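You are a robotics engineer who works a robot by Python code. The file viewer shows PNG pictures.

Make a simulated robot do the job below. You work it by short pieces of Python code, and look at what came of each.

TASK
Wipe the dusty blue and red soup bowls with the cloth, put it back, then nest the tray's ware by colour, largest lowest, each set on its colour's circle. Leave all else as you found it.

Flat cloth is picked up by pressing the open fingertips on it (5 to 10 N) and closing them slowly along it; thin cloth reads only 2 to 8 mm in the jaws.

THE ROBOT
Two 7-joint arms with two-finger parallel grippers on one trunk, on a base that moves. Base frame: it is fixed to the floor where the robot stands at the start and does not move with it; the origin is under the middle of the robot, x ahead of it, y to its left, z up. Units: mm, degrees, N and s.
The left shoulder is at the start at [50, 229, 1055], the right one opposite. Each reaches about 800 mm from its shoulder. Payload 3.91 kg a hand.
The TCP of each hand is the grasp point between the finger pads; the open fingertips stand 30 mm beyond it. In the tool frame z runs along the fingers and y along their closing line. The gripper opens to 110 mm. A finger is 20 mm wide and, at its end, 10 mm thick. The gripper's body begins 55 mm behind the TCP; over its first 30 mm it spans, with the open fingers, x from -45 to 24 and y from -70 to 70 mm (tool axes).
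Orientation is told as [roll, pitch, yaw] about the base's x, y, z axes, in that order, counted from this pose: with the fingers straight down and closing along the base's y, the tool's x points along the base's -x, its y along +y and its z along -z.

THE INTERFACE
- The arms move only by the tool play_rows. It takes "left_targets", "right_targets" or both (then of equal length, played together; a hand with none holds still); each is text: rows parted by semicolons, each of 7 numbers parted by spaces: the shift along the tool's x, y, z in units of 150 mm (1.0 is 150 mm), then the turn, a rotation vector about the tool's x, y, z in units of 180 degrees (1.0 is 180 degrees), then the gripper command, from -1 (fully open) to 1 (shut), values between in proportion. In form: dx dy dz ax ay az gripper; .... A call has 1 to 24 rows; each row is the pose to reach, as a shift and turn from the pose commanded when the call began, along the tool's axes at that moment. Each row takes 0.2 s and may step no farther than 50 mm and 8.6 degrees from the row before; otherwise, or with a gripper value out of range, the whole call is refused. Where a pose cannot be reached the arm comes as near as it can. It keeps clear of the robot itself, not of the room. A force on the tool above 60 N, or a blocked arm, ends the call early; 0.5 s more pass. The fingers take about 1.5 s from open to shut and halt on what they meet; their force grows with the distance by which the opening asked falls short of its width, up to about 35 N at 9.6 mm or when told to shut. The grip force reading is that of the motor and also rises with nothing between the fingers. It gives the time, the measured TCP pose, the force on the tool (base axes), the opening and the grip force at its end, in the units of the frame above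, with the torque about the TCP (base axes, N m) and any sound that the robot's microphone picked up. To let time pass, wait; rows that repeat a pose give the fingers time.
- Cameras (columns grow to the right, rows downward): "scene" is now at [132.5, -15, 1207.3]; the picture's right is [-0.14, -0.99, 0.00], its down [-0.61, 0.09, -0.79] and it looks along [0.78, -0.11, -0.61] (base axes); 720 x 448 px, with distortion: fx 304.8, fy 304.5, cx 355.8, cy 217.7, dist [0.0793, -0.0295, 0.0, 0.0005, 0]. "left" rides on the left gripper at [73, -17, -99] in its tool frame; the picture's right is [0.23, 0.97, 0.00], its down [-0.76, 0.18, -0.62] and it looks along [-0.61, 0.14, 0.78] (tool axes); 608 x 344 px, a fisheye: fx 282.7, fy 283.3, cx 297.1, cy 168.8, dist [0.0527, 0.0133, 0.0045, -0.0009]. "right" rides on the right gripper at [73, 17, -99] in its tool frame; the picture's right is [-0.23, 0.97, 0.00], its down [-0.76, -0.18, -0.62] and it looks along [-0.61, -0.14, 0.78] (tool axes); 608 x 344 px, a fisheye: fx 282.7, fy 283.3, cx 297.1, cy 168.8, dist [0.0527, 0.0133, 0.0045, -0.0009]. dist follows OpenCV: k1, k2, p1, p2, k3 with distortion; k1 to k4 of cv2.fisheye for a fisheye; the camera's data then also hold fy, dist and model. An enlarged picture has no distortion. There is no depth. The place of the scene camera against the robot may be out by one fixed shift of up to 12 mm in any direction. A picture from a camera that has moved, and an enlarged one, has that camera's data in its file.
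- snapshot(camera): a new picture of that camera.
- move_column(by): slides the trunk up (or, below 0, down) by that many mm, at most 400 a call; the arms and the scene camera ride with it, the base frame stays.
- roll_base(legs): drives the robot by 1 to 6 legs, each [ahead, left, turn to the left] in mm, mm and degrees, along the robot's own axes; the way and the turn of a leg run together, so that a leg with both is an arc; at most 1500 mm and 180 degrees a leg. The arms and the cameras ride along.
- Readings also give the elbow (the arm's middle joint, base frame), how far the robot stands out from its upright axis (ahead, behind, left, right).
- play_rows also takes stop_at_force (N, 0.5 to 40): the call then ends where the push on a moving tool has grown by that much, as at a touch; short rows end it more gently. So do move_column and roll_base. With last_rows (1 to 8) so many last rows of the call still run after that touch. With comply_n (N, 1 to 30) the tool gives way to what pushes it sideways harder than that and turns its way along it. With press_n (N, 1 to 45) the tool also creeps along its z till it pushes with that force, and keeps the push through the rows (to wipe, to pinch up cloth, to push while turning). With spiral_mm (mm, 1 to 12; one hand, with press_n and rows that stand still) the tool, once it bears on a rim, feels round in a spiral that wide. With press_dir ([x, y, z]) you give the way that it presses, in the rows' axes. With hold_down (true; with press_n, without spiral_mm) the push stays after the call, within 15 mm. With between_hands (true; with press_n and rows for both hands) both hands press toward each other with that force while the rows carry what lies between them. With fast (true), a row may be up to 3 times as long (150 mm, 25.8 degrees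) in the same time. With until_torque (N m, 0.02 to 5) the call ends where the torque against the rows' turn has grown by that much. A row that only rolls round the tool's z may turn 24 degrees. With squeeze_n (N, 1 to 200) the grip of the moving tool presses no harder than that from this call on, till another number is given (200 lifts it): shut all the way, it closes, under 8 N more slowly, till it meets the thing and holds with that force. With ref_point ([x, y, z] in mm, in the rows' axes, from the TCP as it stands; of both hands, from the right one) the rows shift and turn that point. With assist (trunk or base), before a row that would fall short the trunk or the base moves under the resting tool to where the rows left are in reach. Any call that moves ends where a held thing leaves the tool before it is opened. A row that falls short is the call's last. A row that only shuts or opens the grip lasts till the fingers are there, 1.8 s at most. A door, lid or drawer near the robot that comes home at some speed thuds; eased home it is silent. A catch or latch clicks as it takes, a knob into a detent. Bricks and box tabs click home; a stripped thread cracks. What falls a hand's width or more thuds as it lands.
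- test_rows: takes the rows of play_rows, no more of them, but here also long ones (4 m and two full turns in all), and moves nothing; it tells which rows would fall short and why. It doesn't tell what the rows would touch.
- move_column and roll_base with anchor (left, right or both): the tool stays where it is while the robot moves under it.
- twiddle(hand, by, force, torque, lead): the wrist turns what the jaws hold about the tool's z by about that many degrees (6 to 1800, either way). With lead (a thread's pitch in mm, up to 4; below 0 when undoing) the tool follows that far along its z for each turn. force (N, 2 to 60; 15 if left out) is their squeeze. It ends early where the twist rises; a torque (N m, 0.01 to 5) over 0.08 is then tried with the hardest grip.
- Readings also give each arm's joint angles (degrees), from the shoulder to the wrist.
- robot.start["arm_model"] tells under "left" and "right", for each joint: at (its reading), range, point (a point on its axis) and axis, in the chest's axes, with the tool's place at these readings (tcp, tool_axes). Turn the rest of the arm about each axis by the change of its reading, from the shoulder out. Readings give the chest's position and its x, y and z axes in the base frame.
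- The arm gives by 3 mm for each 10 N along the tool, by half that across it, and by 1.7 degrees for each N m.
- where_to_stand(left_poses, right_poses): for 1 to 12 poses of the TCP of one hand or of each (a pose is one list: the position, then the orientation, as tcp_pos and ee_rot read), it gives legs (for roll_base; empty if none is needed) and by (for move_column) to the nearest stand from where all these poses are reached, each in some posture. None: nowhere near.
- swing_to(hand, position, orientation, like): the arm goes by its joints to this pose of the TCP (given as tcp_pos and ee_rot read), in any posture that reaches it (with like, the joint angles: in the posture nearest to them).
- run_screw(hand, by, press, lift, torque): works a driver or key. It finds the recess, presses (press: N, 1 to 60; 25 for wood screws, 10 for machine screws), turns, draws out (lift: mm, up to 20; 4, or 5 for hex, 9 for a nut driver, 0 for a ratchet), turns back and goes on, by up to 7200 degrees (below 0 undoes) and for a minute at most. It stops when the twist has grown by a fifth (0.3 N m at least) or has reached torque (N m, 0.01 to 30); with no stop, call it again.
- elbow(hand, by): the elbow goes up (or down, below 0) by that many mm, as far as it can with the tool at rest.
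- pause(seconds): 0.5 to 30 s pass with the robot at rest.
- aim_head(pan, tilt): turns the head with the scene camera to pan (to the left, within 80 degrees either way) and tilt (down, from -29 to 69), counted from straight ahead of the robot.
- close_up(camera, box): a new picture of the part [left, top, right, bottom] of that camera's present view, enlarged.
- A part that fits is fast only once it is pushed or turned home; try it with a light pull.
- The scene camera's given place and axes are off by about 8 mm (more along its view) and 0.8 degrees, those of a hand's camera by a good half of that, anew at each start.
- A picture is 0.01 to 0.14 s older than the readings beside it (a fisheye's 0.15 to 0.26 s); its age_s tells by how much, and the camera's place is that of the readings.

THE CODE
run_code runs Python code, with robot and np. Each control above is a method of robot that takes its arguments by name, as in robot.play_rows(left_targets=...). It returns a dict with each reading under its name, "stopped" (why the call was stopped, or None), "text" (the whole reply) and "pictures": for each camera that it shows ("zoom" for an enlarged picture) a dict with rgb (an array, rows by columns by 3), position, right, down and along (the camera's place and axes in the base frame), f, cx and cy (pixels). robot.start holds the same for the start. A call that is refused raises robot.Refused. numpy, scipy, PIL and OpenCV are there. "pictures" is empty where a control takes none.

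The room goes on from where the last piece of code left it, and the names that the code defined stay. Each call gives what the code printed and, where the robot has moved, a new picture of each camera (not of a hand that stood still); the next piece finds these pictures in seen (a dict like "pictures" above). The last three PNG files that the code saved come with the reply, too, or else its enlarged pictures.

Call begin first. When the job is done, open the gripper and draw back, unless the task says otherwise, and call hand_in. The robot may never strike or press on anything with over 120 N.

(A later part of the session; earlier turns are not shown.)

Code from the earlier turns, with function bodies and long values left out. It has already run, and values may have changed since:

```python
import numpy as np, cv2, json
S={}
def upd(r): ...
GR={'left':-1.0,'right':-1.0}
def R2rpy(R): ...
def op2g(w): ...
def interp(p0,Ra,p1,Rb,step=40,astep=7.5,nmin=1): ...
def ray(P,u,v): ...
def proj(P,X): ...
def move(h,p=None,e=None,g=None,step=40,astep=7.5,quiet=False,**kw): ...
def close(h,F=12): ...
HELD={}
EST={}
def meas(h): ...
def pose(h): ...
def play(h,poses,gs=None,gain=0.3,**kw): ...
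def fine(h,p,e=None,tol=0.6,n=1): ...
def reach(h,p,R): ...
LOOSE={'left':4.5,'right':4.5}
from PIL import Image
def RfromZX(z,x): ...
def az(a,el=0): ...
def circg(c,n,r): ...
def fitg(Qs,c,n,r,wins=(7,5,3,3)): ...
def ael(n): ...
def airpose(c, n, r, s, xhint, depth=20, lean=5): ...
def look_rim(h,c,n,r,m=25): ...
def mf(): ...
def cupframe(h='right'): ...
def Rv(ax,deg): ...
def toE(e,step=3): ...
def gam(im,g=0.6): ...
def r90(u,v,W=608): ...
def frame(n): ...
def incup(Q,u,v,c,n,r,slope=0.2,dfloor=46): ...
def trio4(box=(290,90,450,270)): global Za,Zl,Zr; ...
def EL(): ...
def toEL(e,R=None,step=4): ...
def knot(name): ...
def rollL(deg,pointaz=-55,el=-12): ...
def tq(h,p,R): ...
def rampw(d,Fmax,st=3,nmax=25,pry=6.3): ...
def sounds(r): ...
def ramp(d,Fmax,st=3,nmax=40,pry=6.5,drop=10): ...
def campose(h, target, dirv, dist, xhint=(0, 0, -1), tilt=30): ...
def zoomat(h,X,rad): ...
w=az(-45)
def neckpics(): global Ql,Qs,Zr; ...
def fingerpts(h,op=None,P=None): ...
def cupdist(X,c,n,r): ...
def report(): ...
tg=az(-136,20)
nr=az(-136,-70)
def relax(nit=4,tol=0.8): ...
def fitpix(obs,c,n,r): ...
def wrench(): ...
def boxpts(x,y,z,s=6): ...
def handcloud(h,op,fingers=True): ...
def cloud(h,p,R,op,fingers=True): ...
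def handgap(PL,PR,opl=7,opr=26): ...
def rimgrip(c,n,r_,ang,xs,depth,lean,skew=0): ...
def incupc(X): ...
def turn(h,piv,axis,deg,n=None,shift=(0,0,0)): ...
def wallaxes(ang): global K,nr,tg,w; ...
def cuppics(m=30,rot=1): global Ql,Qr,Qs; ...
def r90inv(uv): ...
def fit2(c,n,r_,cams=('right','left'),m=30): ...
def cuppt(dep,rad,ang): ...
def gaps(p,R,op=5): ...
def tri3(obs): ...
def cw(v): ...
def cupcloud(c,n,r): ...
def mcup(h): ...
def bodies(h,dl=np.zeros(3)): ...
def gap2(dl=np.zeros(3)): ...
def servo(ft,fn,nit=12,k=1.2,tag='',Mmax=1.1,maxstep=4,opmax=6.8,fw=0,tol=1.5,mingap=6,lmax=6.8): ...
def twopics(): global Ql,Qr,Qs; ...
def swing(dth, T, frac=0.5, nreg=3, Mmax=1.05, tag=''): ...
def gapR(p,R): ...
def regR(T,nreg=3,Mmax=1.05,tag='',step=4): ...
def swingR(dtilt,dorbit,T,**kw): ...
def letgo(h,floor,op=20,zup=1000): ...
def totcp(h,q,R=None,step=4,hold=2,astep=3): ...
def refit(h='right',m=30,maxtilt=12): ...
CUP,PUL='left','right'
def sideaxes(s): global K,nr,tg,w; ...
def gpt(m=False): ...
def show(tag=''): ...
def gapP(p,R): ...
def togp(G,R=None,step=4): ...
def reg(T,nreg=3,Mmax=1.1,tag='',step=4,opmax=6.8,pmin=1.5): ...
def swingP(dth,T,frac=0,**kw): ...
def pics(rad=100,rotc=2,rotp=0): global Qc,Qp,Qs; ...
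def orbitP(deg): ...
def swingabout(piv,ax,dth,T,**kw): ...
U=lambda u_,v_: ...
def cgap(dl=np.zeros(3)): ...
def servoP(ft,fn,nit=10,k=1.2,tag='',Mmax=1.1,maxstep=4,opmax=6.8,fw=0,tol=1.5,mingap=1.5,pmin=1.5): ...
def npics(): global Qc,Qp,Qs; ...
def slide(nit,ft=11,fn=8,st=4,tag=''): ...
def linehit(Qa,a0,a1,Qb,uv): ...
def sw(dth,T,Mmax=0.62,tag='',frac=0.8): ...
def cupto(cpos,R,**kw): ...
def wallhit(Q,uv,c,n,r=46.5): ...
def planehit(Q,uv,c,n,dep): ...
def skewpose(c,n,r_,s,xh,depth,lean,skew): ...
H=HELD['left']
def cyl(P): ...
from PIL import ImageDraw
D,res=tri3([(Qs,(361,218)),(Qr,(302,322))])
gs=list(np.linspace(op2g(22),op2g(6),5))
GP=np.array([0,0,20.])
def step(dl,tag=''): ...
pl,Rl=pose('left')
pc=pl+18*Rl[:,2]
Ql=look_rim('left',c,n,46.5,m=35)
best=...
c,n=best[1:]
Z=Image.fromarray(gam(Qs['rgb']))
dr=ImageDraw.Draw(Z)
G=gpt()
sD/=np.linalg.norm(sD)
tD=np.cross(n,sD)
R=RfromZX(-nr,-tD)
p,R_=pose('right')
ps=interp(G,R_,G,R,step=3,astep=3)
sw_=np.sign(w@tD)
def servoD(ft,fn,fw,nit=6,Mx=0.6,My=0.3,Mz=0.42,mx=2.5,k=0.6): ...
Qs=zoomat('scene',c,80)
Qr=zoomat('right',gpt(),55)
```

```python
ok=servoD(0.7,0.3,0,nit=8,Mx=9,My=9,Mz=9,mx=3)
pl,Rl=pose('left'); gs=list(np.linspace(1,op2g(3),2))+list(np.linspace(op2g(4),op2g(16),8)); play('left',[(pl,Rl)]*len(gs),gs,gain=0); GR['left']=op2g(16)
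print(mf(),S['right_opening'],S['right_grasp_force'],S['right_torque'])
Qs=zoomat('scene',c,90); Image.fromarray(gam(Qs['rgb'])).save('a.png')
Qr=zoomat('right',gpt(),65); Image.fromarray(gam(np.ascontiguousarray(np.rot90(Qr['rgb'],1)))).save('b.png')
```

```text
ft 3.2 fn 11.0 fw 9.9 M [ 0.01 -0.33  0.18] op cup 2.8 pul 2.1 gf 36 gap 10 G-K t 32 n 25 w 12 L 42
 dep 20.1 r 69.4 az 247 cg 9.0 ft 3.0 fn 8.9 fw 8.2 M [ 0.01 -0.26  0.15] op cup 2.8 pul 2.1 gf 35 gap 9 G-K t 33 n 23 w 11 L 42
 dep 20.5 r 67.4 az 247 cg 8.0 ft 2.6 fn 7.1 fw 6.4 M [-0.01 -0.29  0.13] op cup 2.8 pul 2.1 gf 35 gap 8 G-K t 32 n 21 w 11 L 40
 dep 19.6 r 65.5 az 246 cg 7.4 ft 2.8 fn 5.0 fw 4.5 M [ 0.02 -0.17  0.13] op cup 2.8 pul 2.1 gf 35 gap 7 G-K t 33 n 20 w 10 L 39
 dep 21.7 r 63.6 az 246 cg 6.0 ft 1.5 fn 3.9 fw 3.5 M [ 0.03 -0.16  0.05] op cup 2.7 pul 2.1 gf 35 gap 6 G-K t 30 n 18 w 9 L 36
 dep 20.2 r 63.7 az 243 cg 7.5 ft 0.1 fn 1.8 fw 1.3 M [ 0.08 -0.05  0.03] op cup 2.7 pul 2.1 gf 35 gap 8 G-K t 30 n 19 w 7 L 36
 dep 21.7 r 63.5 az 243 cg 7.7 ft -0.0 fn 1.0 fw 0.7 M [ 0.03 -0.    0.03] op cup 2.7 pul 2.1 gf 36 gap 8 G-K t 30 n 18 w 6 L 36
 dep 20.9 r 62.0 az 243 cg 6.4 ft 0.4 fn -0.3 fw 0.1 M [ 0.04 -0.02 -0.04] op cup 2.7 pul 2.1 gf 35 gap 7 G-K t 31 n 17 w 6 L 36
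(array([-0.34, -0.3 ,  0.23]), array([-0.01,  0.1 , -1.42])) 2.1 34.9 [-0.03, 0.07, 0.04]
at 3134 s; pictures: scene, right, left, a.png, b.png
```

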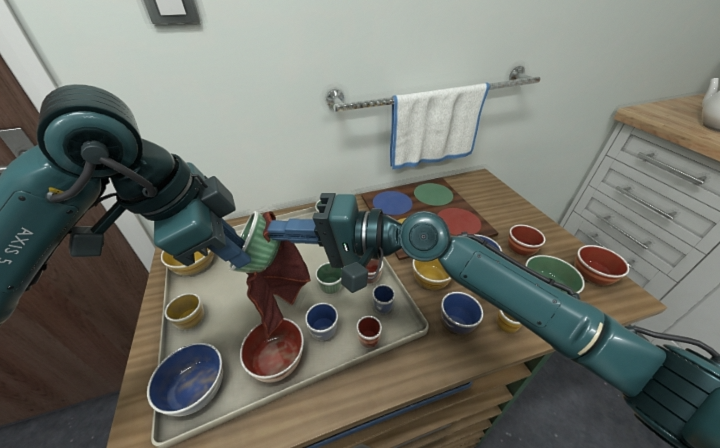

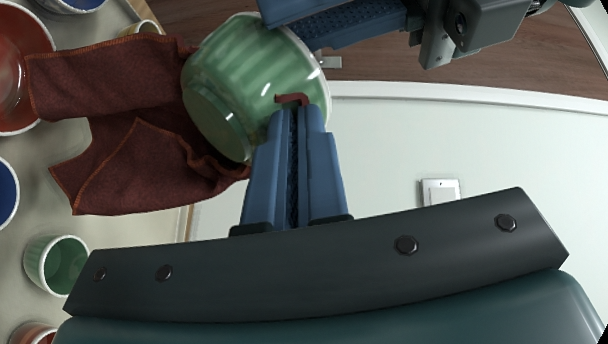

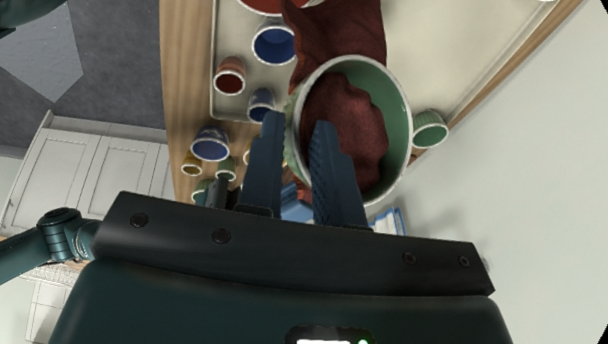

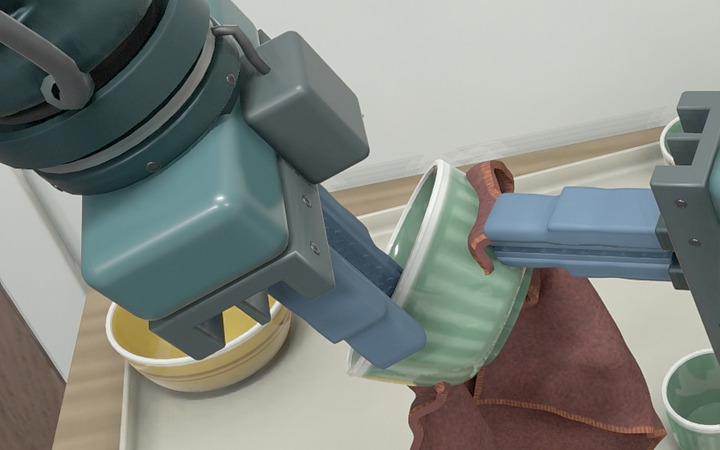

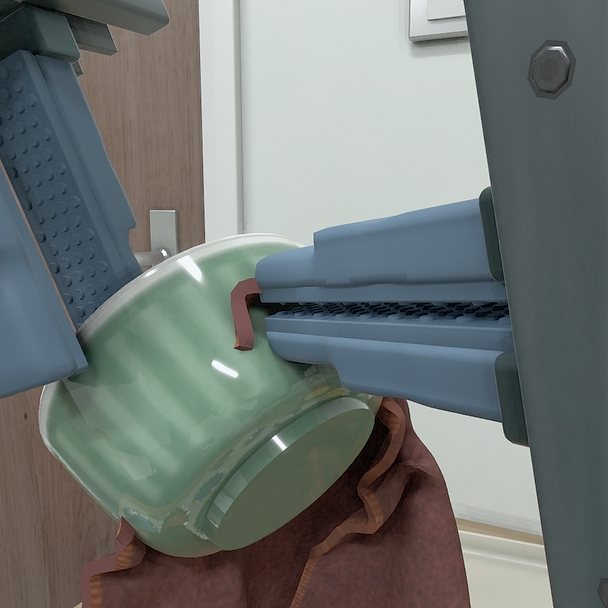

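```python
HELD['left']=None; LOOSE['left']=7; LOOSE['right']=4.5
for h in ['left','right']: EST[h]=meas(h)
pl,Rl=pose('left'); r=move('left',pl-Rl[:,2]*70+[0,15,0],Rl,step=6)
r=move('left',[600,150,1130],Rl,step=20)
G=gpt(); p,R=pose('right'); print(G,R)
Rn=RfromZX(az(80,-68),az(170,0))
ps=interp(G,R,np.array([660,-70,1090.]),Rn,step=5,astep=3); ps=[(a-b@GP,b) for a,b in ps]
while ps:
    r=play('right',ps[:24]); ps=ps[24:]
    if r['stopped'] or 'out of reach' in r['text']: print(r['text'][:300]); break
print(S['right_joint angles'],S['left_joint angles'],mf(),S['right_opening'])
G=gpt(); Qs=zoomat('scene',G-[0,0,70],110); Image.fromarray(gam(Qs['rgb'])).save('a.png')
Qr=zoomat('right',G-[0,0,40],75); Image.fromarray(gam(Qr['rgb'])).save('b.png')
```

```text
left p=[615.6, 1.8, 1127.7] rot=[7.0, -19.8, -89.0] F=[1.1, 0.9, 0.3] open=16.5 gf=0.1
left p=[598.8, 148.8, 1127.3] rot=[6.5, -19.7, -88.4] F=[0.5, 0.1, 0.0] open=16.5 gf=0.0
[ 643.91 -100.58 1052.82] [[-0.86 -0.06  0.51]
 [ 0.49  0.18  0.85]
 [-0.15  0.98 -0.12]]
[88.1, -4.5, -72.4, 65.6, 92.0, -86.4, 59.5] [36.0, 102.3, -21.9, 127.7, -67.1, 75.6, 145.1] (array([0.01, 0.08, 0.17]), array([ 0.21,  0.01, -1.36])) 2.1
at 3147 s; pictures: scene, right, left, a.png, b.png
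```

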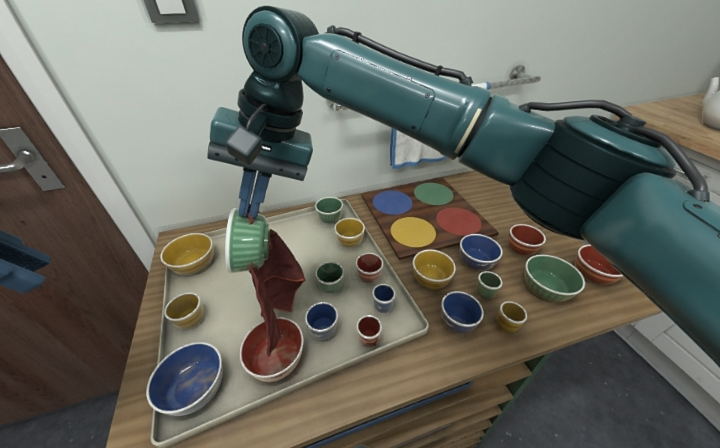

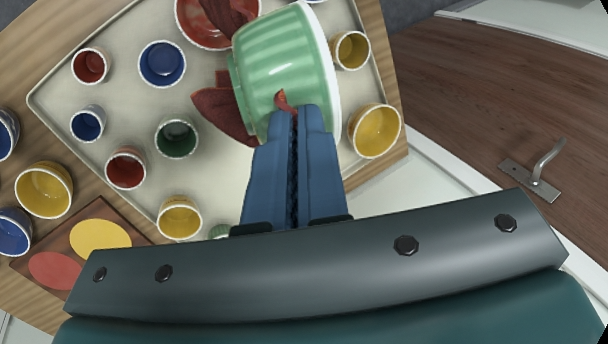

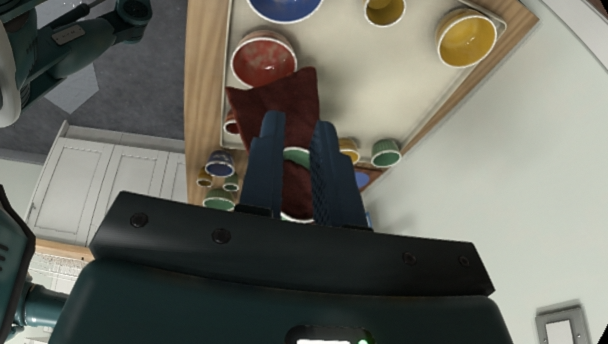

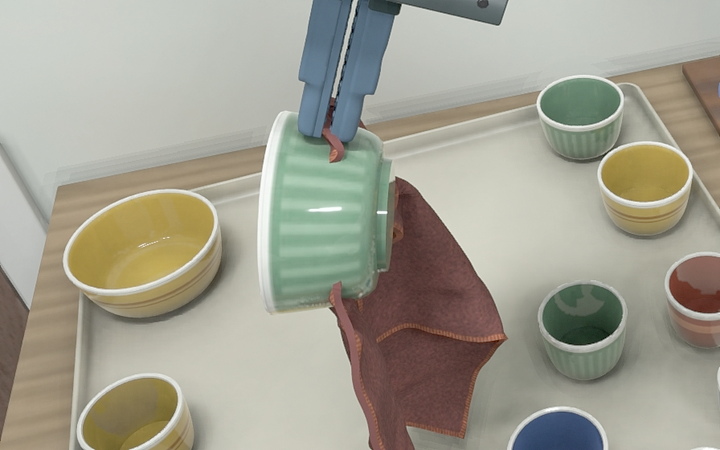

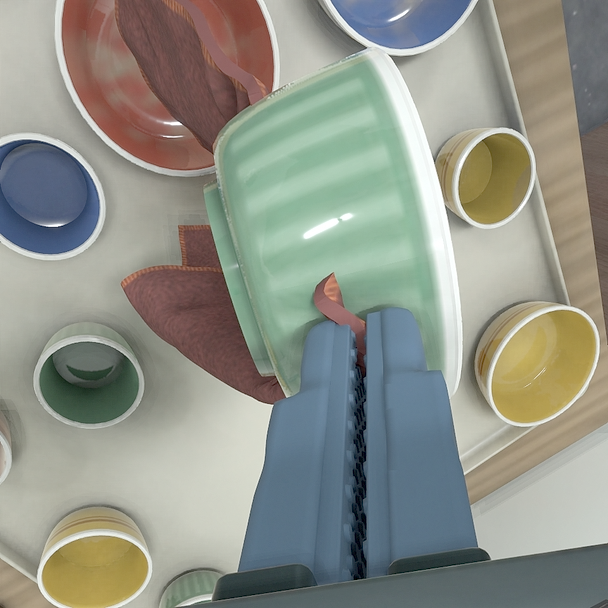

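```python
G=gpt(); p,R=pose('right'); Rn=Rv([0,0,1],22)@R
ps=interp(G,R,np.array([670,-80,1110.]),Rn,step=4,astep=2); r=play('right',[(a-b@GP,b) for a,b in ps][:24]); G=gpt(); print(G,S['right_joint angles'])
c=G+[0,0,-58]+22*az(105); n=az(105,3)
Rl=rollL(90,-75,0); t=c-[0,0,46]-Rl[:,2]*120
r=move('left',[660,150,1090],Rv([0,0,1],-70)@pose('left')[1],astep=6); print(S['left_joint angles'])
r=move('left',t,Rl,step=20,astep=6); print(S['left_joint angles'])
upd(robot.pause(seconds=1.0))
Q=look_rim('left',c,n,46.5,m=35); Image.fromarray(gam(Q['rgb'])).save('a.png'); print(fitg([Q],c,n,46.5,wins=(30,20,14,10,7,5,3)))
```

```text
[ 669.86  -79.54 1110.53] [91.4, -11.2, -69.1, 47.5, 96.7, -96.0, 28.8]
left p=[660.2, 149.1, 1089.3] rot=[6.9, -19.8, -158.6] F=[-1.2, -0.4, -0.1] open=16.5 gf=0.0
[58.5, 70.2, -41.3, 99.7, -75.2, 110.3, 74.3]
left p=[632.4, 57.9, 1005.2] rot=[90.0, 0.2, -164.8] F=[0.0, -0.9, -0.2] open=16.5 gf=0.1
[33.1, 86.0, -73.7, 112.8, 33.8, 40.4, -62.6]
(array([ 660.35,  -45.1 , 1051.19]), array([ 0.28,  0.73, -0.62]), 66, 0.11744028328006939)
at 3157 s; pictures: scene, right, left, a.png
```

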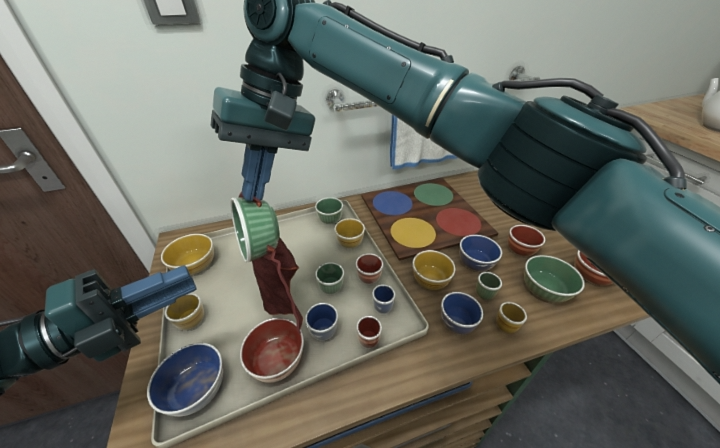

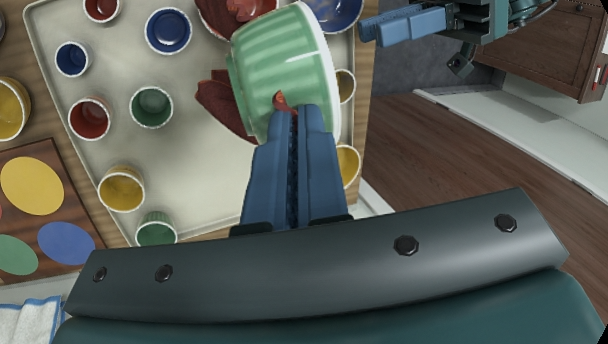

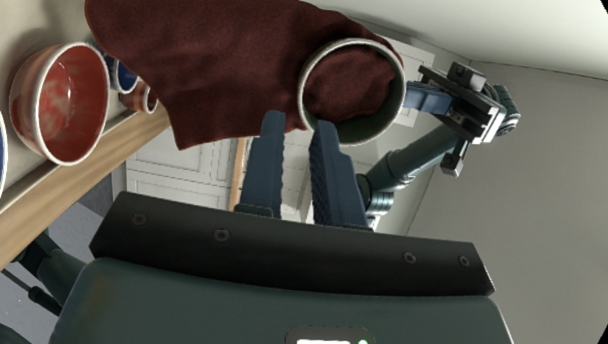

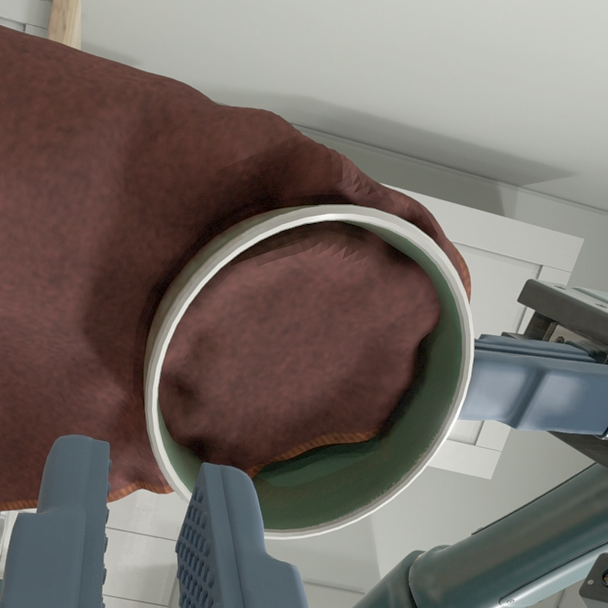

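```python
c,n,Qq=fit2(np.array([660.35,-47,1052.]),az(105,0),46.5,('left','scene'),m=30)
c,n,Qq=fit2(c,n,46.5,('left','scene'),m=30)
ims=[]
for Q in Qq:
    Z=Image.fromarray(gam(Q['rgb'])); dr=ImageDraw.Draw(Z)
    for u,v in proj(Q,circg(c,n,46.5)): dr.ellipse([u-1,v-1,u+1,v+1],fill=(255,0,0))
    ims.append(Z)
ims[0].save('a.png'); ims[1].save('b.png')
G=gpt(True); sD=G-c; print('D dep',-(sD@n)); sD-=n*(sD@n); print(np.linalg.norm(sD)); sD/=np.linalg.norm(sD); print(sD)
```

```text
fit [ 654.22  -46.67 1058.28] [106.4   4.5] 68 0.63
fit [ 657.57  -47.62 1057.44] [99.7  5.9] 86 0.31
D dep 26.781738929477925
57.632498285842445
[ 0.13 -0.08  0.99]
at 3157 s; pictures: a.png, b.png
```

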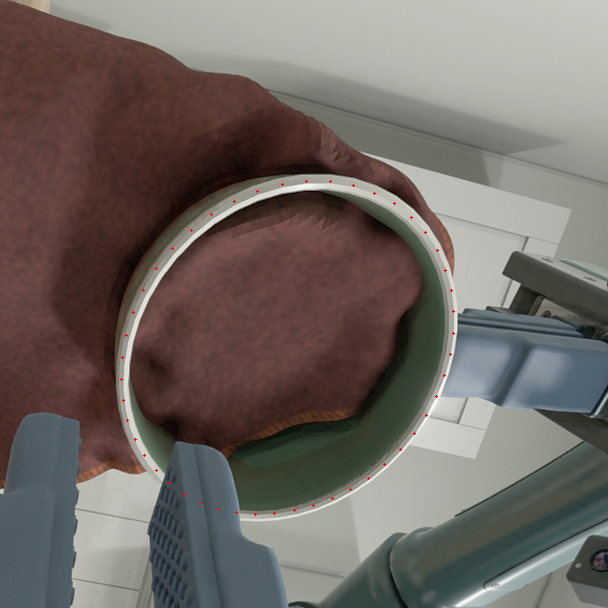

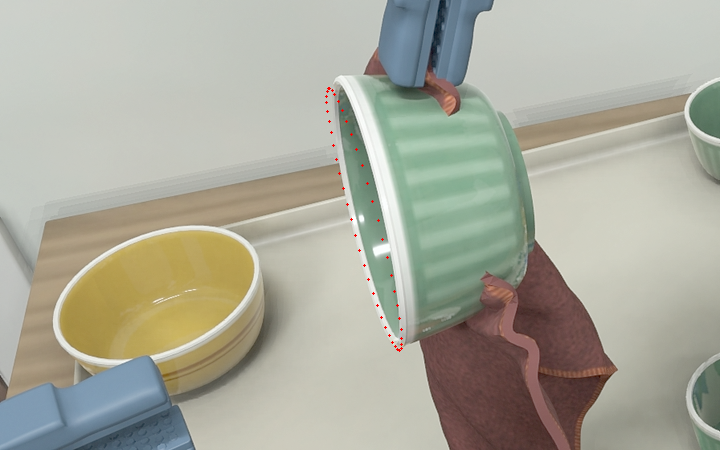

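```python
from scipy.optimize import least_squares
def manfit(obs,c,n,r_):
    def res(q):
        nn=az(q[3],q[4]); P=circg(q[:3],nn,r_); 
        a=frame(nn); th=np.linspace(0,2*np.pi,721); P=q[:3]+r_*(np.cos(th)[:,None]*a[0]+np.sin(th)[:,None]*a[1]); out=[]
        for Q,uvs in obs:
            for uv in uvs:
                o,d=ray(Q,*uv); out.append(np.linalg.norm(np.cross(P-o,d),axis=1).min())
        return np.array(out)
    s=least_squares(res,[*c,*ael(n)],diff_step=None,x_scale=[1,1,1,1,1],method='trf',jac='3-point')
    from scipy.optimize import minimize
    s=minimize(lambda q:(res(q)**2).sum(),s.x,method='Powell'); q=s.x
    print('manfit',q.round(1),'rms %.2f'%np.sqrt((res(q)**2).mean())); return q[:3],az(q[3],q[4])
Lp=[tuple(x) for x in proj(Qq[0],circg(c,n,46.5))[::4]]
c,n=manfit([(Qq[0],Lp),(Qq[1],[(339,78),(358,105),(382,180),(398,260),(405,339),(386,310),(360,240),(338,150)])],c,n,46.5)
G=gpt(True); sD=G-c; print('D dep',-(sD@n)); sD-=n*(sD@n); print(np.linalg.norm(sD)); sD/=np.linalg.norm(sD); print(sD)
t,R=airpose(c,n,46.5,-sD,[1,0,0],depth=22,lean=5); print(t,R2rpy(R),reach('left',t,R),handgap((t,R),pose('right'),22,3))
r=move('left',t-R[:,2]*45,R,g=op2g(24),step=12); upd(robot.pause(seconds=0.5))
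Q=look_rim('left',c,n,46.5); print(fitg([Q],c,n,46.5))
Z=Image.fromarray(gam(Q['rgb'])); dr=ImageDraw.Draw(Z)
for u,v in proj(Q,circg(c,n,46.5)): dr.ellipse([u-1,v-1,u+1,v+1],fill=(255,0,0))
Z.save('a.png')
```

```text
manfit [ 657.6  -50.2 1058.7   99.6    7.4] rms 0.89
D dep 22.916567957200783
56.798162318398695
[ 0.14 -0.11  0.98]
[ 649.57  -37.4  1013.6 ] [  87.53   -7.   -169.43] 375.8374605678793 66.8844470380628
left p=[642.5, 7.7, 1015.8] rot=[87.5, -6.9, -169.7] F=[0.3, -0.9, 0.2] open=24.3 gf=0.1
(array([ 657.48,  -43.38, 1057.79]), array([-0.14,  0.98,  0.1 ]), 63, 0.10172271263016208)
at 3159 s; pictures: scene, left, a.png
```

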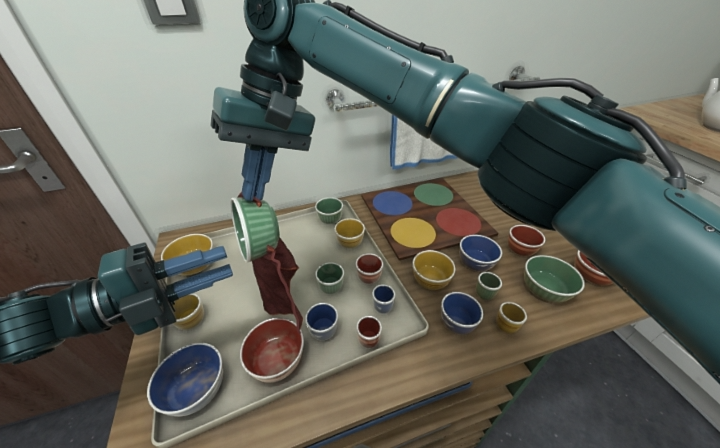

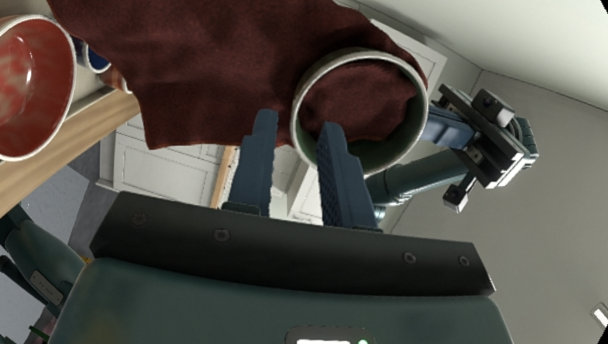

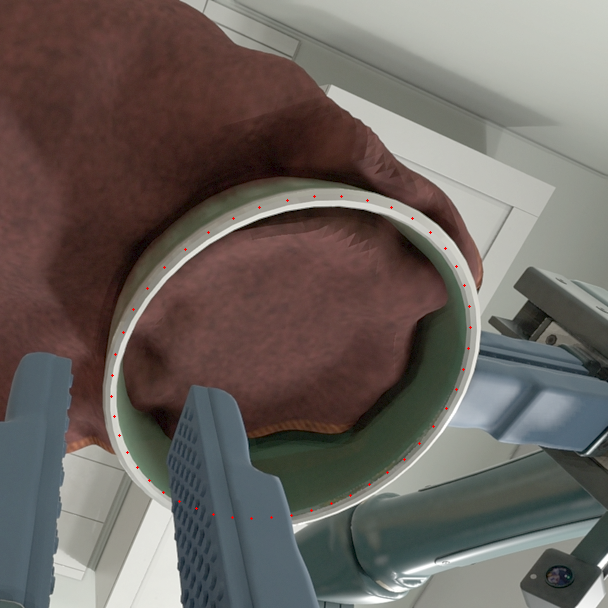

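```python
c,n,N,e=fitg([Q],c,n,46.5); sD=gpt(True)-c; sD-=n*(sD@n); sD/=np.linalg.norm(sD)
t,R=airpose(c,n,46.5,-sD,[1,0,0],depth=24,lean=5)
r=move('left',t-R[:,2]*32,R,g=op2g(20),step=10); fine('left',t-R[:,2]*32,R)
r=move('left',t,R,step=4)
p,R=pose('left'); gs=list(np.linspace(op2g(20),op2g(6),5)); play('left',[(p,R)]*5,gs,gain=0); close('left',200)
p,R=pose('left'); HELD['left']={'k':'G2','c':R.T@(c-p),'n':R.T@n,'p':p,'R':R}; H=HELD['left']
refit('left'); c,n=cupframe('left'); LOOSE['left']=60; LOOSE['right']=60
G=gpt(True); sD=G-c; sD-=n*(sD@n); sD/=np.linalg.norm(sD); tD=np.cross(n,sD); sideaxes(sD)
def cyl(P): v=P-c; dep=-(v@n); u=v+dep*n; return 'dep %.1f r %.1f az %.0f'%(dep,np.linalg.norm(u),np.degrees(np.arctan2(u@tD,u@sD)))
print('tip',cyl(p+30*R[:,2]),'D',cyl(G),'right z',pose('right')[1][:,2],'nr',nr); show()
Qs=zoomat('scene',c-20*n+10*sD,85); Image.fromarray(gam(Qs['rgb'])).save('a.png')
```

```text
left p=[644.6, -2.0, 1012.8] rot=[89.2, -6.8, -171.0] F=[0.3, 1.2, -0.5] open=20.6 gf=0.0
left p=[650.9, -34.1, 1011.1] rot=[89.2, -6.8, -171.0] F=[-0.1, 0.4, 0.1] open=20.6 gf=0.1
left p=[651.1, -33.4, 1011.8] rot=[89.7, -6.6, -171.2] F=[-2.2, 0.1, 1.4] open=3.3 gf=35.0
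refit left shift 2.9 tilt 4.4 57 0.05
tip dep 25.0 r 41.0 az -179 D dep 25.7 r 60.3 az 0 right z [-0.08  0.37 -0.93] nr [ 0.17 -0.33  0.93]
 ft 2.1 fn 2.6 fw -1.6 M [-0.15 -0.06  0.15] op cup 3.3 pul 2.1 gf 35 gap 6 G-K t 26 n 16 w 0 L 31
at 3166 s; pictures: scene, left, a.png
```

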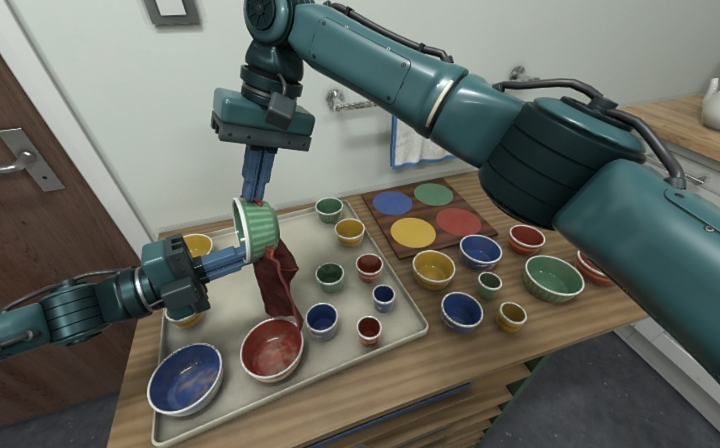

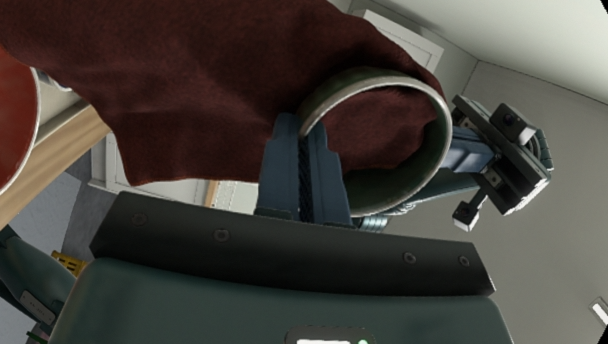

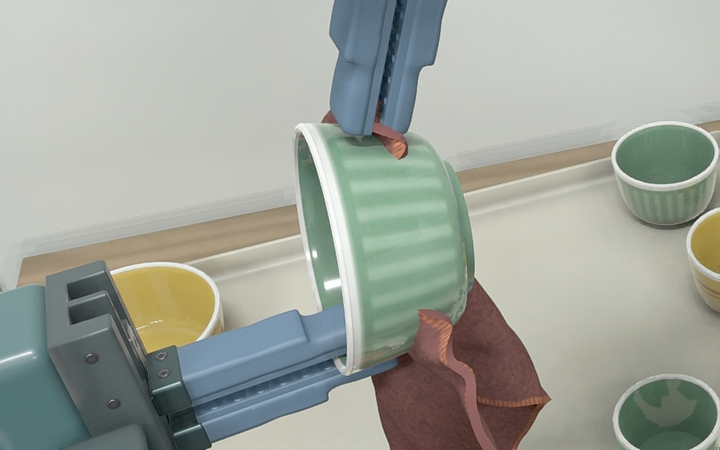

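```python
def step(dl,tag=''):
    p,R=pose(PUL); r=play(PUL,[(p+dl,R)]*2,gain=0)
    if r['stopped'] or 'out of reach' in r['text']: print('STOP/SHORT',r['text'][:200])
    return show(tag+' '+cyl(gpt(True))+' cg %.1f'%cgap())
def servoD(ft,fn,fw,nit=6,Mx=0.7,My=0.3,Mz=0.42,mx=2.5,k=0.6,tol=1.0):
    f,M=show('')
    for i in range(nit):
        e=ft*tg+fn*nr+fw*w-f
        if np.linalg.norm(e)<tol: return True
        dl=e*k; dl*=min(1,mx/np.linalg.norm(dl)); f,M=step(dl)
        if abs(M[0])>Mx or abs(M[1])>My or abs(M[2])>Mz or S[PUL+'_opening']<1.2 or S[CUP+'_opening']>6.5: print('limit'); return False
    return True
ok=servoD(3,9,0,nit=4) and servoD(5,13,0,nit=4) and servoD(7,16,0,nit=6)
def pp():
    global Qs,Qr,Ql
    c,n=cupframe(CUP); Qs=zoomat('scene',c-15*n+15*sD,85); Image.fromarray(gam(Qs['rgb'])).save('a.png')
    Qr=zoomat(PUL,gpt()+pose(PUL)[1][:,2]*20,55); Image.fromarray(gam(Qr['rgb'])).save('b.png')
    Ql=look_rim(CUP,c,n,46.5,m=30); Image.fromarray(gam(np.ascontiguousarray(np.rot90(Ql['rgb'],1)))).save('c.png')
pp()
```

```text
ft 1.9 fn 2.8 fw -1.6 M [-0.12 -0.09  0.15] op cup 3.3 pul 2.1 gf 35 gap 6 G-K t 26 n 16 w 0 L 31
 dep 25.7 r 59.1 az -0 cg 3.2 ft 2.2 fn 4.4 fw -1.5 M [-0.13 -0.01  0.09] op cup 3.3 pul 2.1 gf 35 gap 4 G-K t 26 n 15 w -0 L 30
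 dep 26.4 r 63.7 az -0 cg 5.9 ft 2.7 fn 6.3 fw -0.3 M [-0.22 -0.01  0.01] op cup 3.3 pul 2.1 gf 34 gap 6 G-K t 26 n 20 w -0 L 32
 dep 26.7 r 63.2 az 1 cg 5.0 ft 2.1 fn 7.2 fw -0.7 M [-0.22 -0.03  0.03] op cup 3.3 pul 2.1 gf 34 gap 5 G-K t 25 n 19 w 1 L 32
 dep 26.0 r 65.8 az 1 cg 6.5 ft 2.9 fn 9.0 fw -0.6 M [-0.26 -0.01 -0.01] op cup 3.3 pul 2.1 gf 35 gap 7 G-K t 26 n 22 w 1 L 34
 ft 2.7 fn 9.1 fw -0.6 M [-0.26 -0.01  0.  ] op cup 3.3 pul 2.1 gf 35 gap 7 G-K t 26 n 22 w 1 L 34
 dep 25.1 r 66.4 az 1 cg 6.2 ft 4.2 fn 11.1 fw -0.1 M [-0.31 -0.01 -0.03] op cup 3.3 pul 2.1 gf 35 gap 6 G-K t 28 n 22 w 0 L 36
 dep 23.5 r 69.1 az 2 cg 7.7 ft 4.2 fn 12.3 fw 0.1 M [-0.37 -0.02 -0.06] op cup 3.3 pul 2.1 gf 35 gap 8 G-K t 30 n 24 w 2 L 39
 dep 23.1 r 69.1 az 1 cg 7.6 ft 4.2 fn 12.1 fw 0.3 M [-0.37  0.   -0.06] op cup 3.3 pul 2.1 gf 35 gap 7 G-K t 29 n 24 w 1 L 37
 dep 24.0 r 68.7 az 1 cg 7.0 ft 5.2 fn 12.5 fw 0.6 M [-0.44 -0.01 -0.03] op cup 3.3 pul 2.1 gf 35 gap 8 G-K t 29 n 24 w 1 L 38
 ft 4.8 fn 12.8 fw 0.3 M [-0.42  0.02 -0.06] op cup 3.3 pul 2.1 gf 35 gap 8 G-K t 29 n 24 w 1 L 38
 dep 22.0 r 69.1 az -0 cg 6.8 ft 6.1 fn 14.2 fw -0.2 M [-0.4   0.01 -0.03] op cup 3.3 pul 2.1 gf 35 gap 7 G-K t 31 n 24 w -0 L 40
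 dep 23.5 r 69.6 az 1 cg 6.0 ft 6.1 fn 16.0 fw 0.0 M [-0.45  0.   -0.01] op cup 3.3 pul 2.1 gf 35 gap 6 G-K t 30 n 25 w 2 L 39
at 3185 s; pictures: scene, right, left, a.png, b.png, c.png
```

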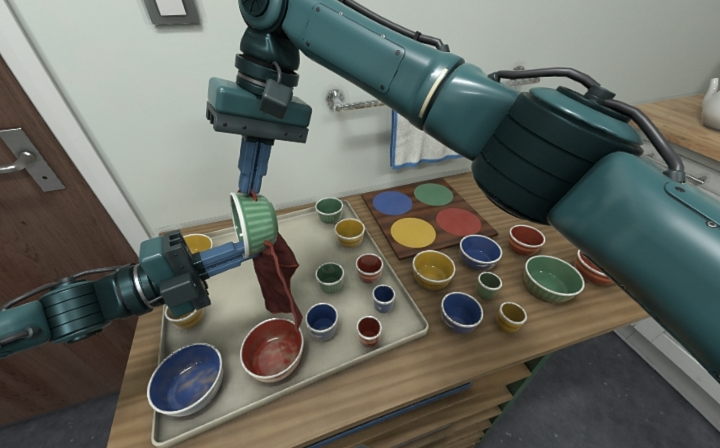

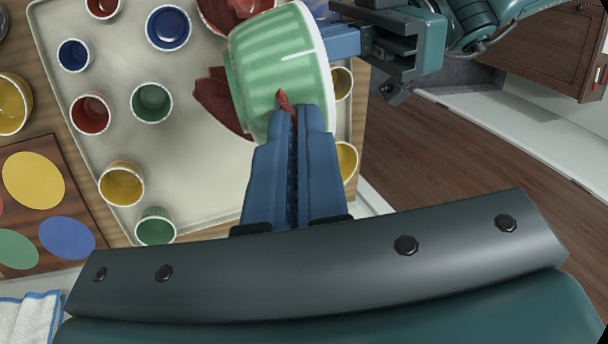

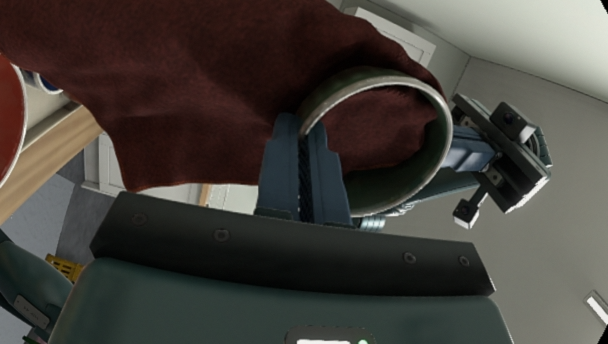

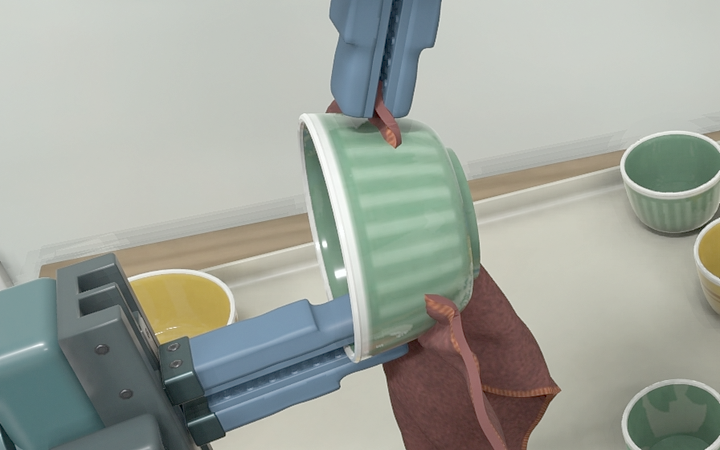

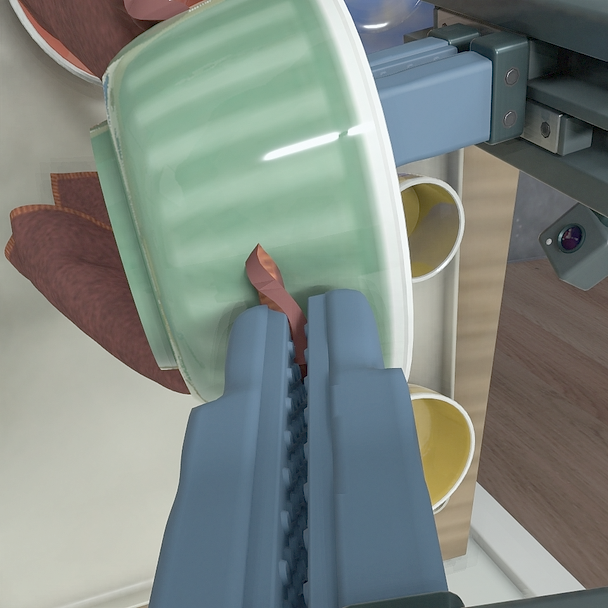

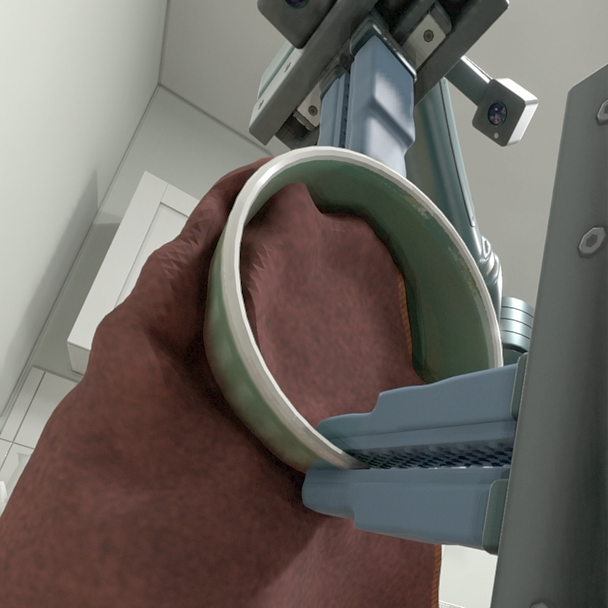

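```python
ok=servoD(8,14,0,nit=5,tol=0.7,k=0.9) and servoD(9.5,13,0,nit=6,tol=0.7,k=0.9,Mx=0.78)
pp()
```

```text
ft 6.6 fn 15.7 fw 0.1 M [-0.48 -0.   -0.01] op cup 3.3 pul 2.1 gf 35 gap 6 G-K t 30 n 25 w 2 L 39
 dep 21.6 r 70.1 az 1 cg 6.2 ft 6.4 fn 14.3 fw 0.1 M [-0.5   0.04 -0.01] op cup 3.3 pul 2.1 gf 35 gap 6 G-K t 32 n 25 w 1 L 40
 dep 21.7 r 69.8 az 0 cg 5.7 ft 7.0 fn 14.4 fw -0.2 M [-0.58  0.03 -0.  ] op cup 3.3 pul 2.1 gf 34 gap 6 G-K t 33 n 25 w -1 L 42
 dep 19.6 r 70.1 az -1 cg 6.1 ft 7.4 fn 14.4 fw -0.5 M [-0.59  0.01 -0.04] op cup 3.3 pul 2.1 gf 35 gap 6 G-K t 34 n 25 w -1 L 42
 dep 19.7 r 69.5 az -0 cg 6.9 ft 7.9 fn 14.1 fw -0.2 M [-0.64  0.01  0.  ] op cup 3.3 pul 2.1 gf 35 gap 7 G-K t 33 n 24 w -0 L 41
 ft 7.9 fn 14.6 fw 0.1 M [-0.65 -0.   -0.02] op cup 3.3 pul 2.1 gf 35 gap 7 G-K t 33 n 24 w -0 L 41
 dep 17.4 r 69.3 az -0 cg 6.8 ft 8.5 fn 13.2 fw -0.1 M [-0.61 -0.03 -0.03] op cup 3.9 pul 2.1 gf 35 gap 7 G-K t 36 n 24 w -0 L 43
 dep 16.2 r 70.1 az 0 cg 7.5 ft 8.8 fn 13.3 fw 0.1 M [-0.69  0.02 -0.04] op cup 3.9 pul 2.1 gf 34 gap 8 G-K t 37 n 24 w 0 L 44
 dep 15.8 r 69.8 az 0 cg 6.4 ft 8.9 fn 12.7 fw 0.1 M [-0.68  0.   -0.05] op cup 3.9 pul 2.1 gf 35 gap 6 G-K t 37 n 23 w 2 L 44
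at 3198 s; pictures: scene, right, a.png, b.png, c.png
```

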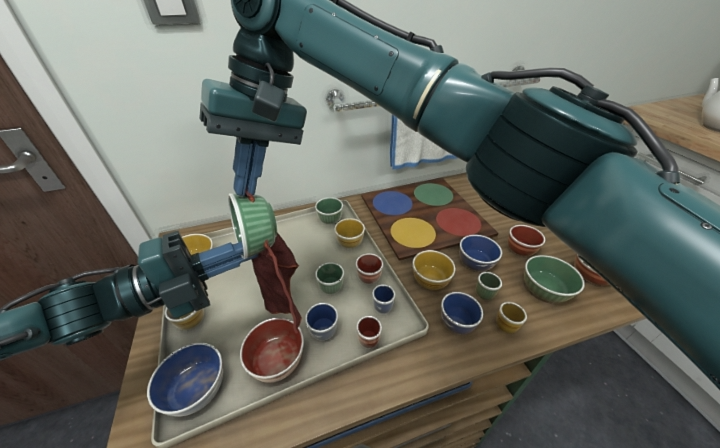

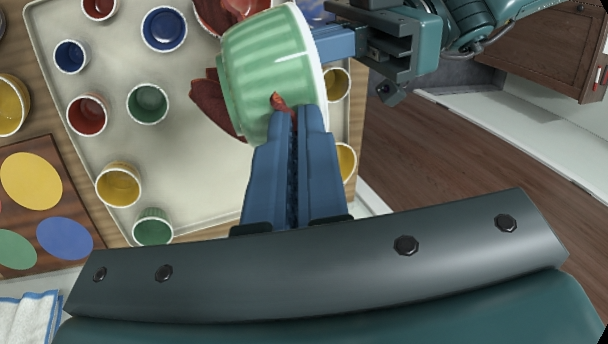

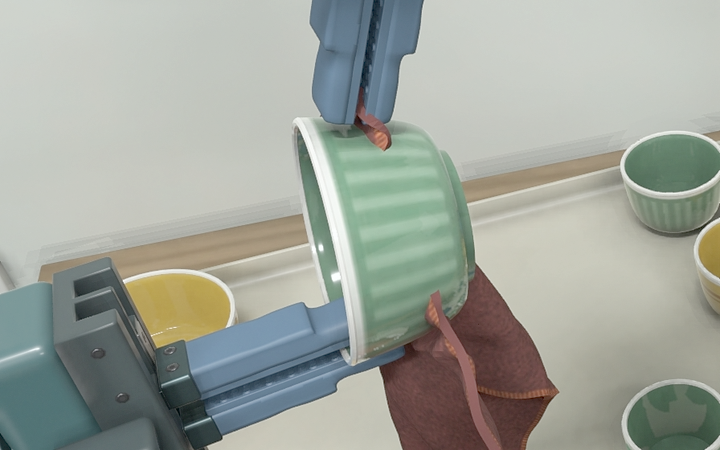

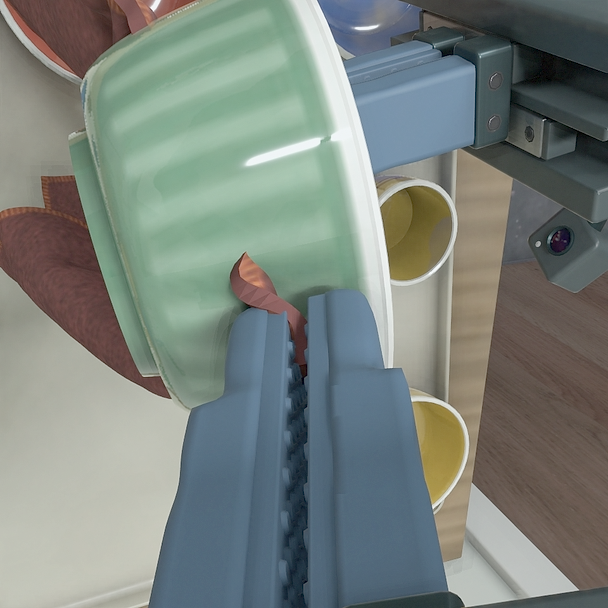

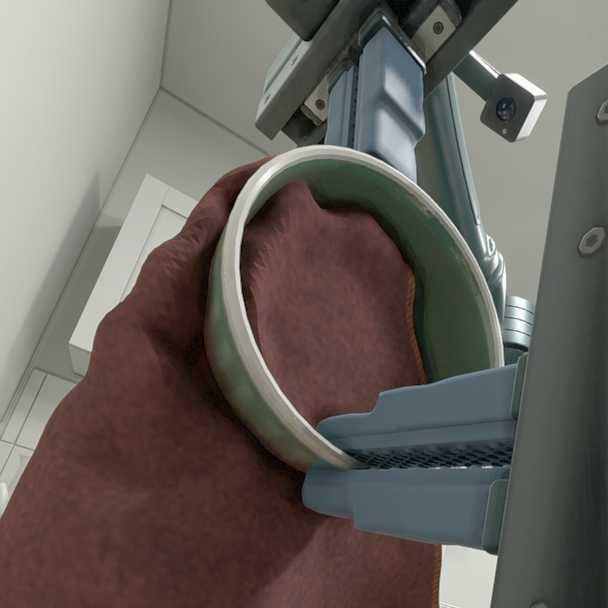

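```python
ok=servoD(9.5,9,0,nit=5,tol=0.7,k=0.9,Mx=0.85) and servoD(10,6,0,nit=6,tol=0.7,k=0.9,Mx=0.85)
pp()
```

```text
ft 9.0 fn 12.3 fw 0.4 M [-0.71  0.01 -0.06] op cup 3.9 pul 2.1 gf 35 gap 6 G-K t 37 n 23 w 2 L 44
 dep 14.9 r 68.0 az 1 cg 4.1 ft 9.1 fn 11.5 fw -0.0 M [-0.71  0.01 -0.02] op cup 3.9 pul 2.1 gf 35 gap 5 G-K t 38 n 22 w 1 L 44
 dep 14.4 r 65.8 az 1 cg 4.9 ft 9.1 fn 8.8 fw -0.1 M [-0.7   0.01 -0.05] op cup 3.9 pul 2.1 gf 35 gap 5 G-K t 38 n 20 w 1 L 43
 ft 9.0 fn 9.1 fw 0.1 M [-0.68 -0.02 -0.04] op cup 3.9 pul 2.1 gf 35 gap 5 G-K t 38 n 20 w 1 L 43
 dep 14.0 r 64.6 az 1 cg 4.4 ft 9.3 fn 7.3 fw -0.1 M [-0.72 -0.03 -0.01] op cup 3.9 pul 2.1 gf 35 gap 5 G-K t 38 n 18 w 1 L 42
 dep 14.0 r 63.8 az 1 cg 4.2 ft 9.1 fn 6.5 fw 0.4 M [-0.76 -0.   -0.04] op cup 3.9 pul 2.1 gf 35 gap 5 G-K t 38 n 17 w 1 L 42
 dep 14.0 r 64.2 az 1 cg 4.9 ft 9.6 fn 6.1 fw -0.3 M [-0.76 -0.   -0.  ] op cup 3.9 pul 2.1 gf 34 gap 5 G-K t 38 n 18 w 1 L 43
at 3207 s; pictures: scene, right, left, a.png, b.png, c.png
```

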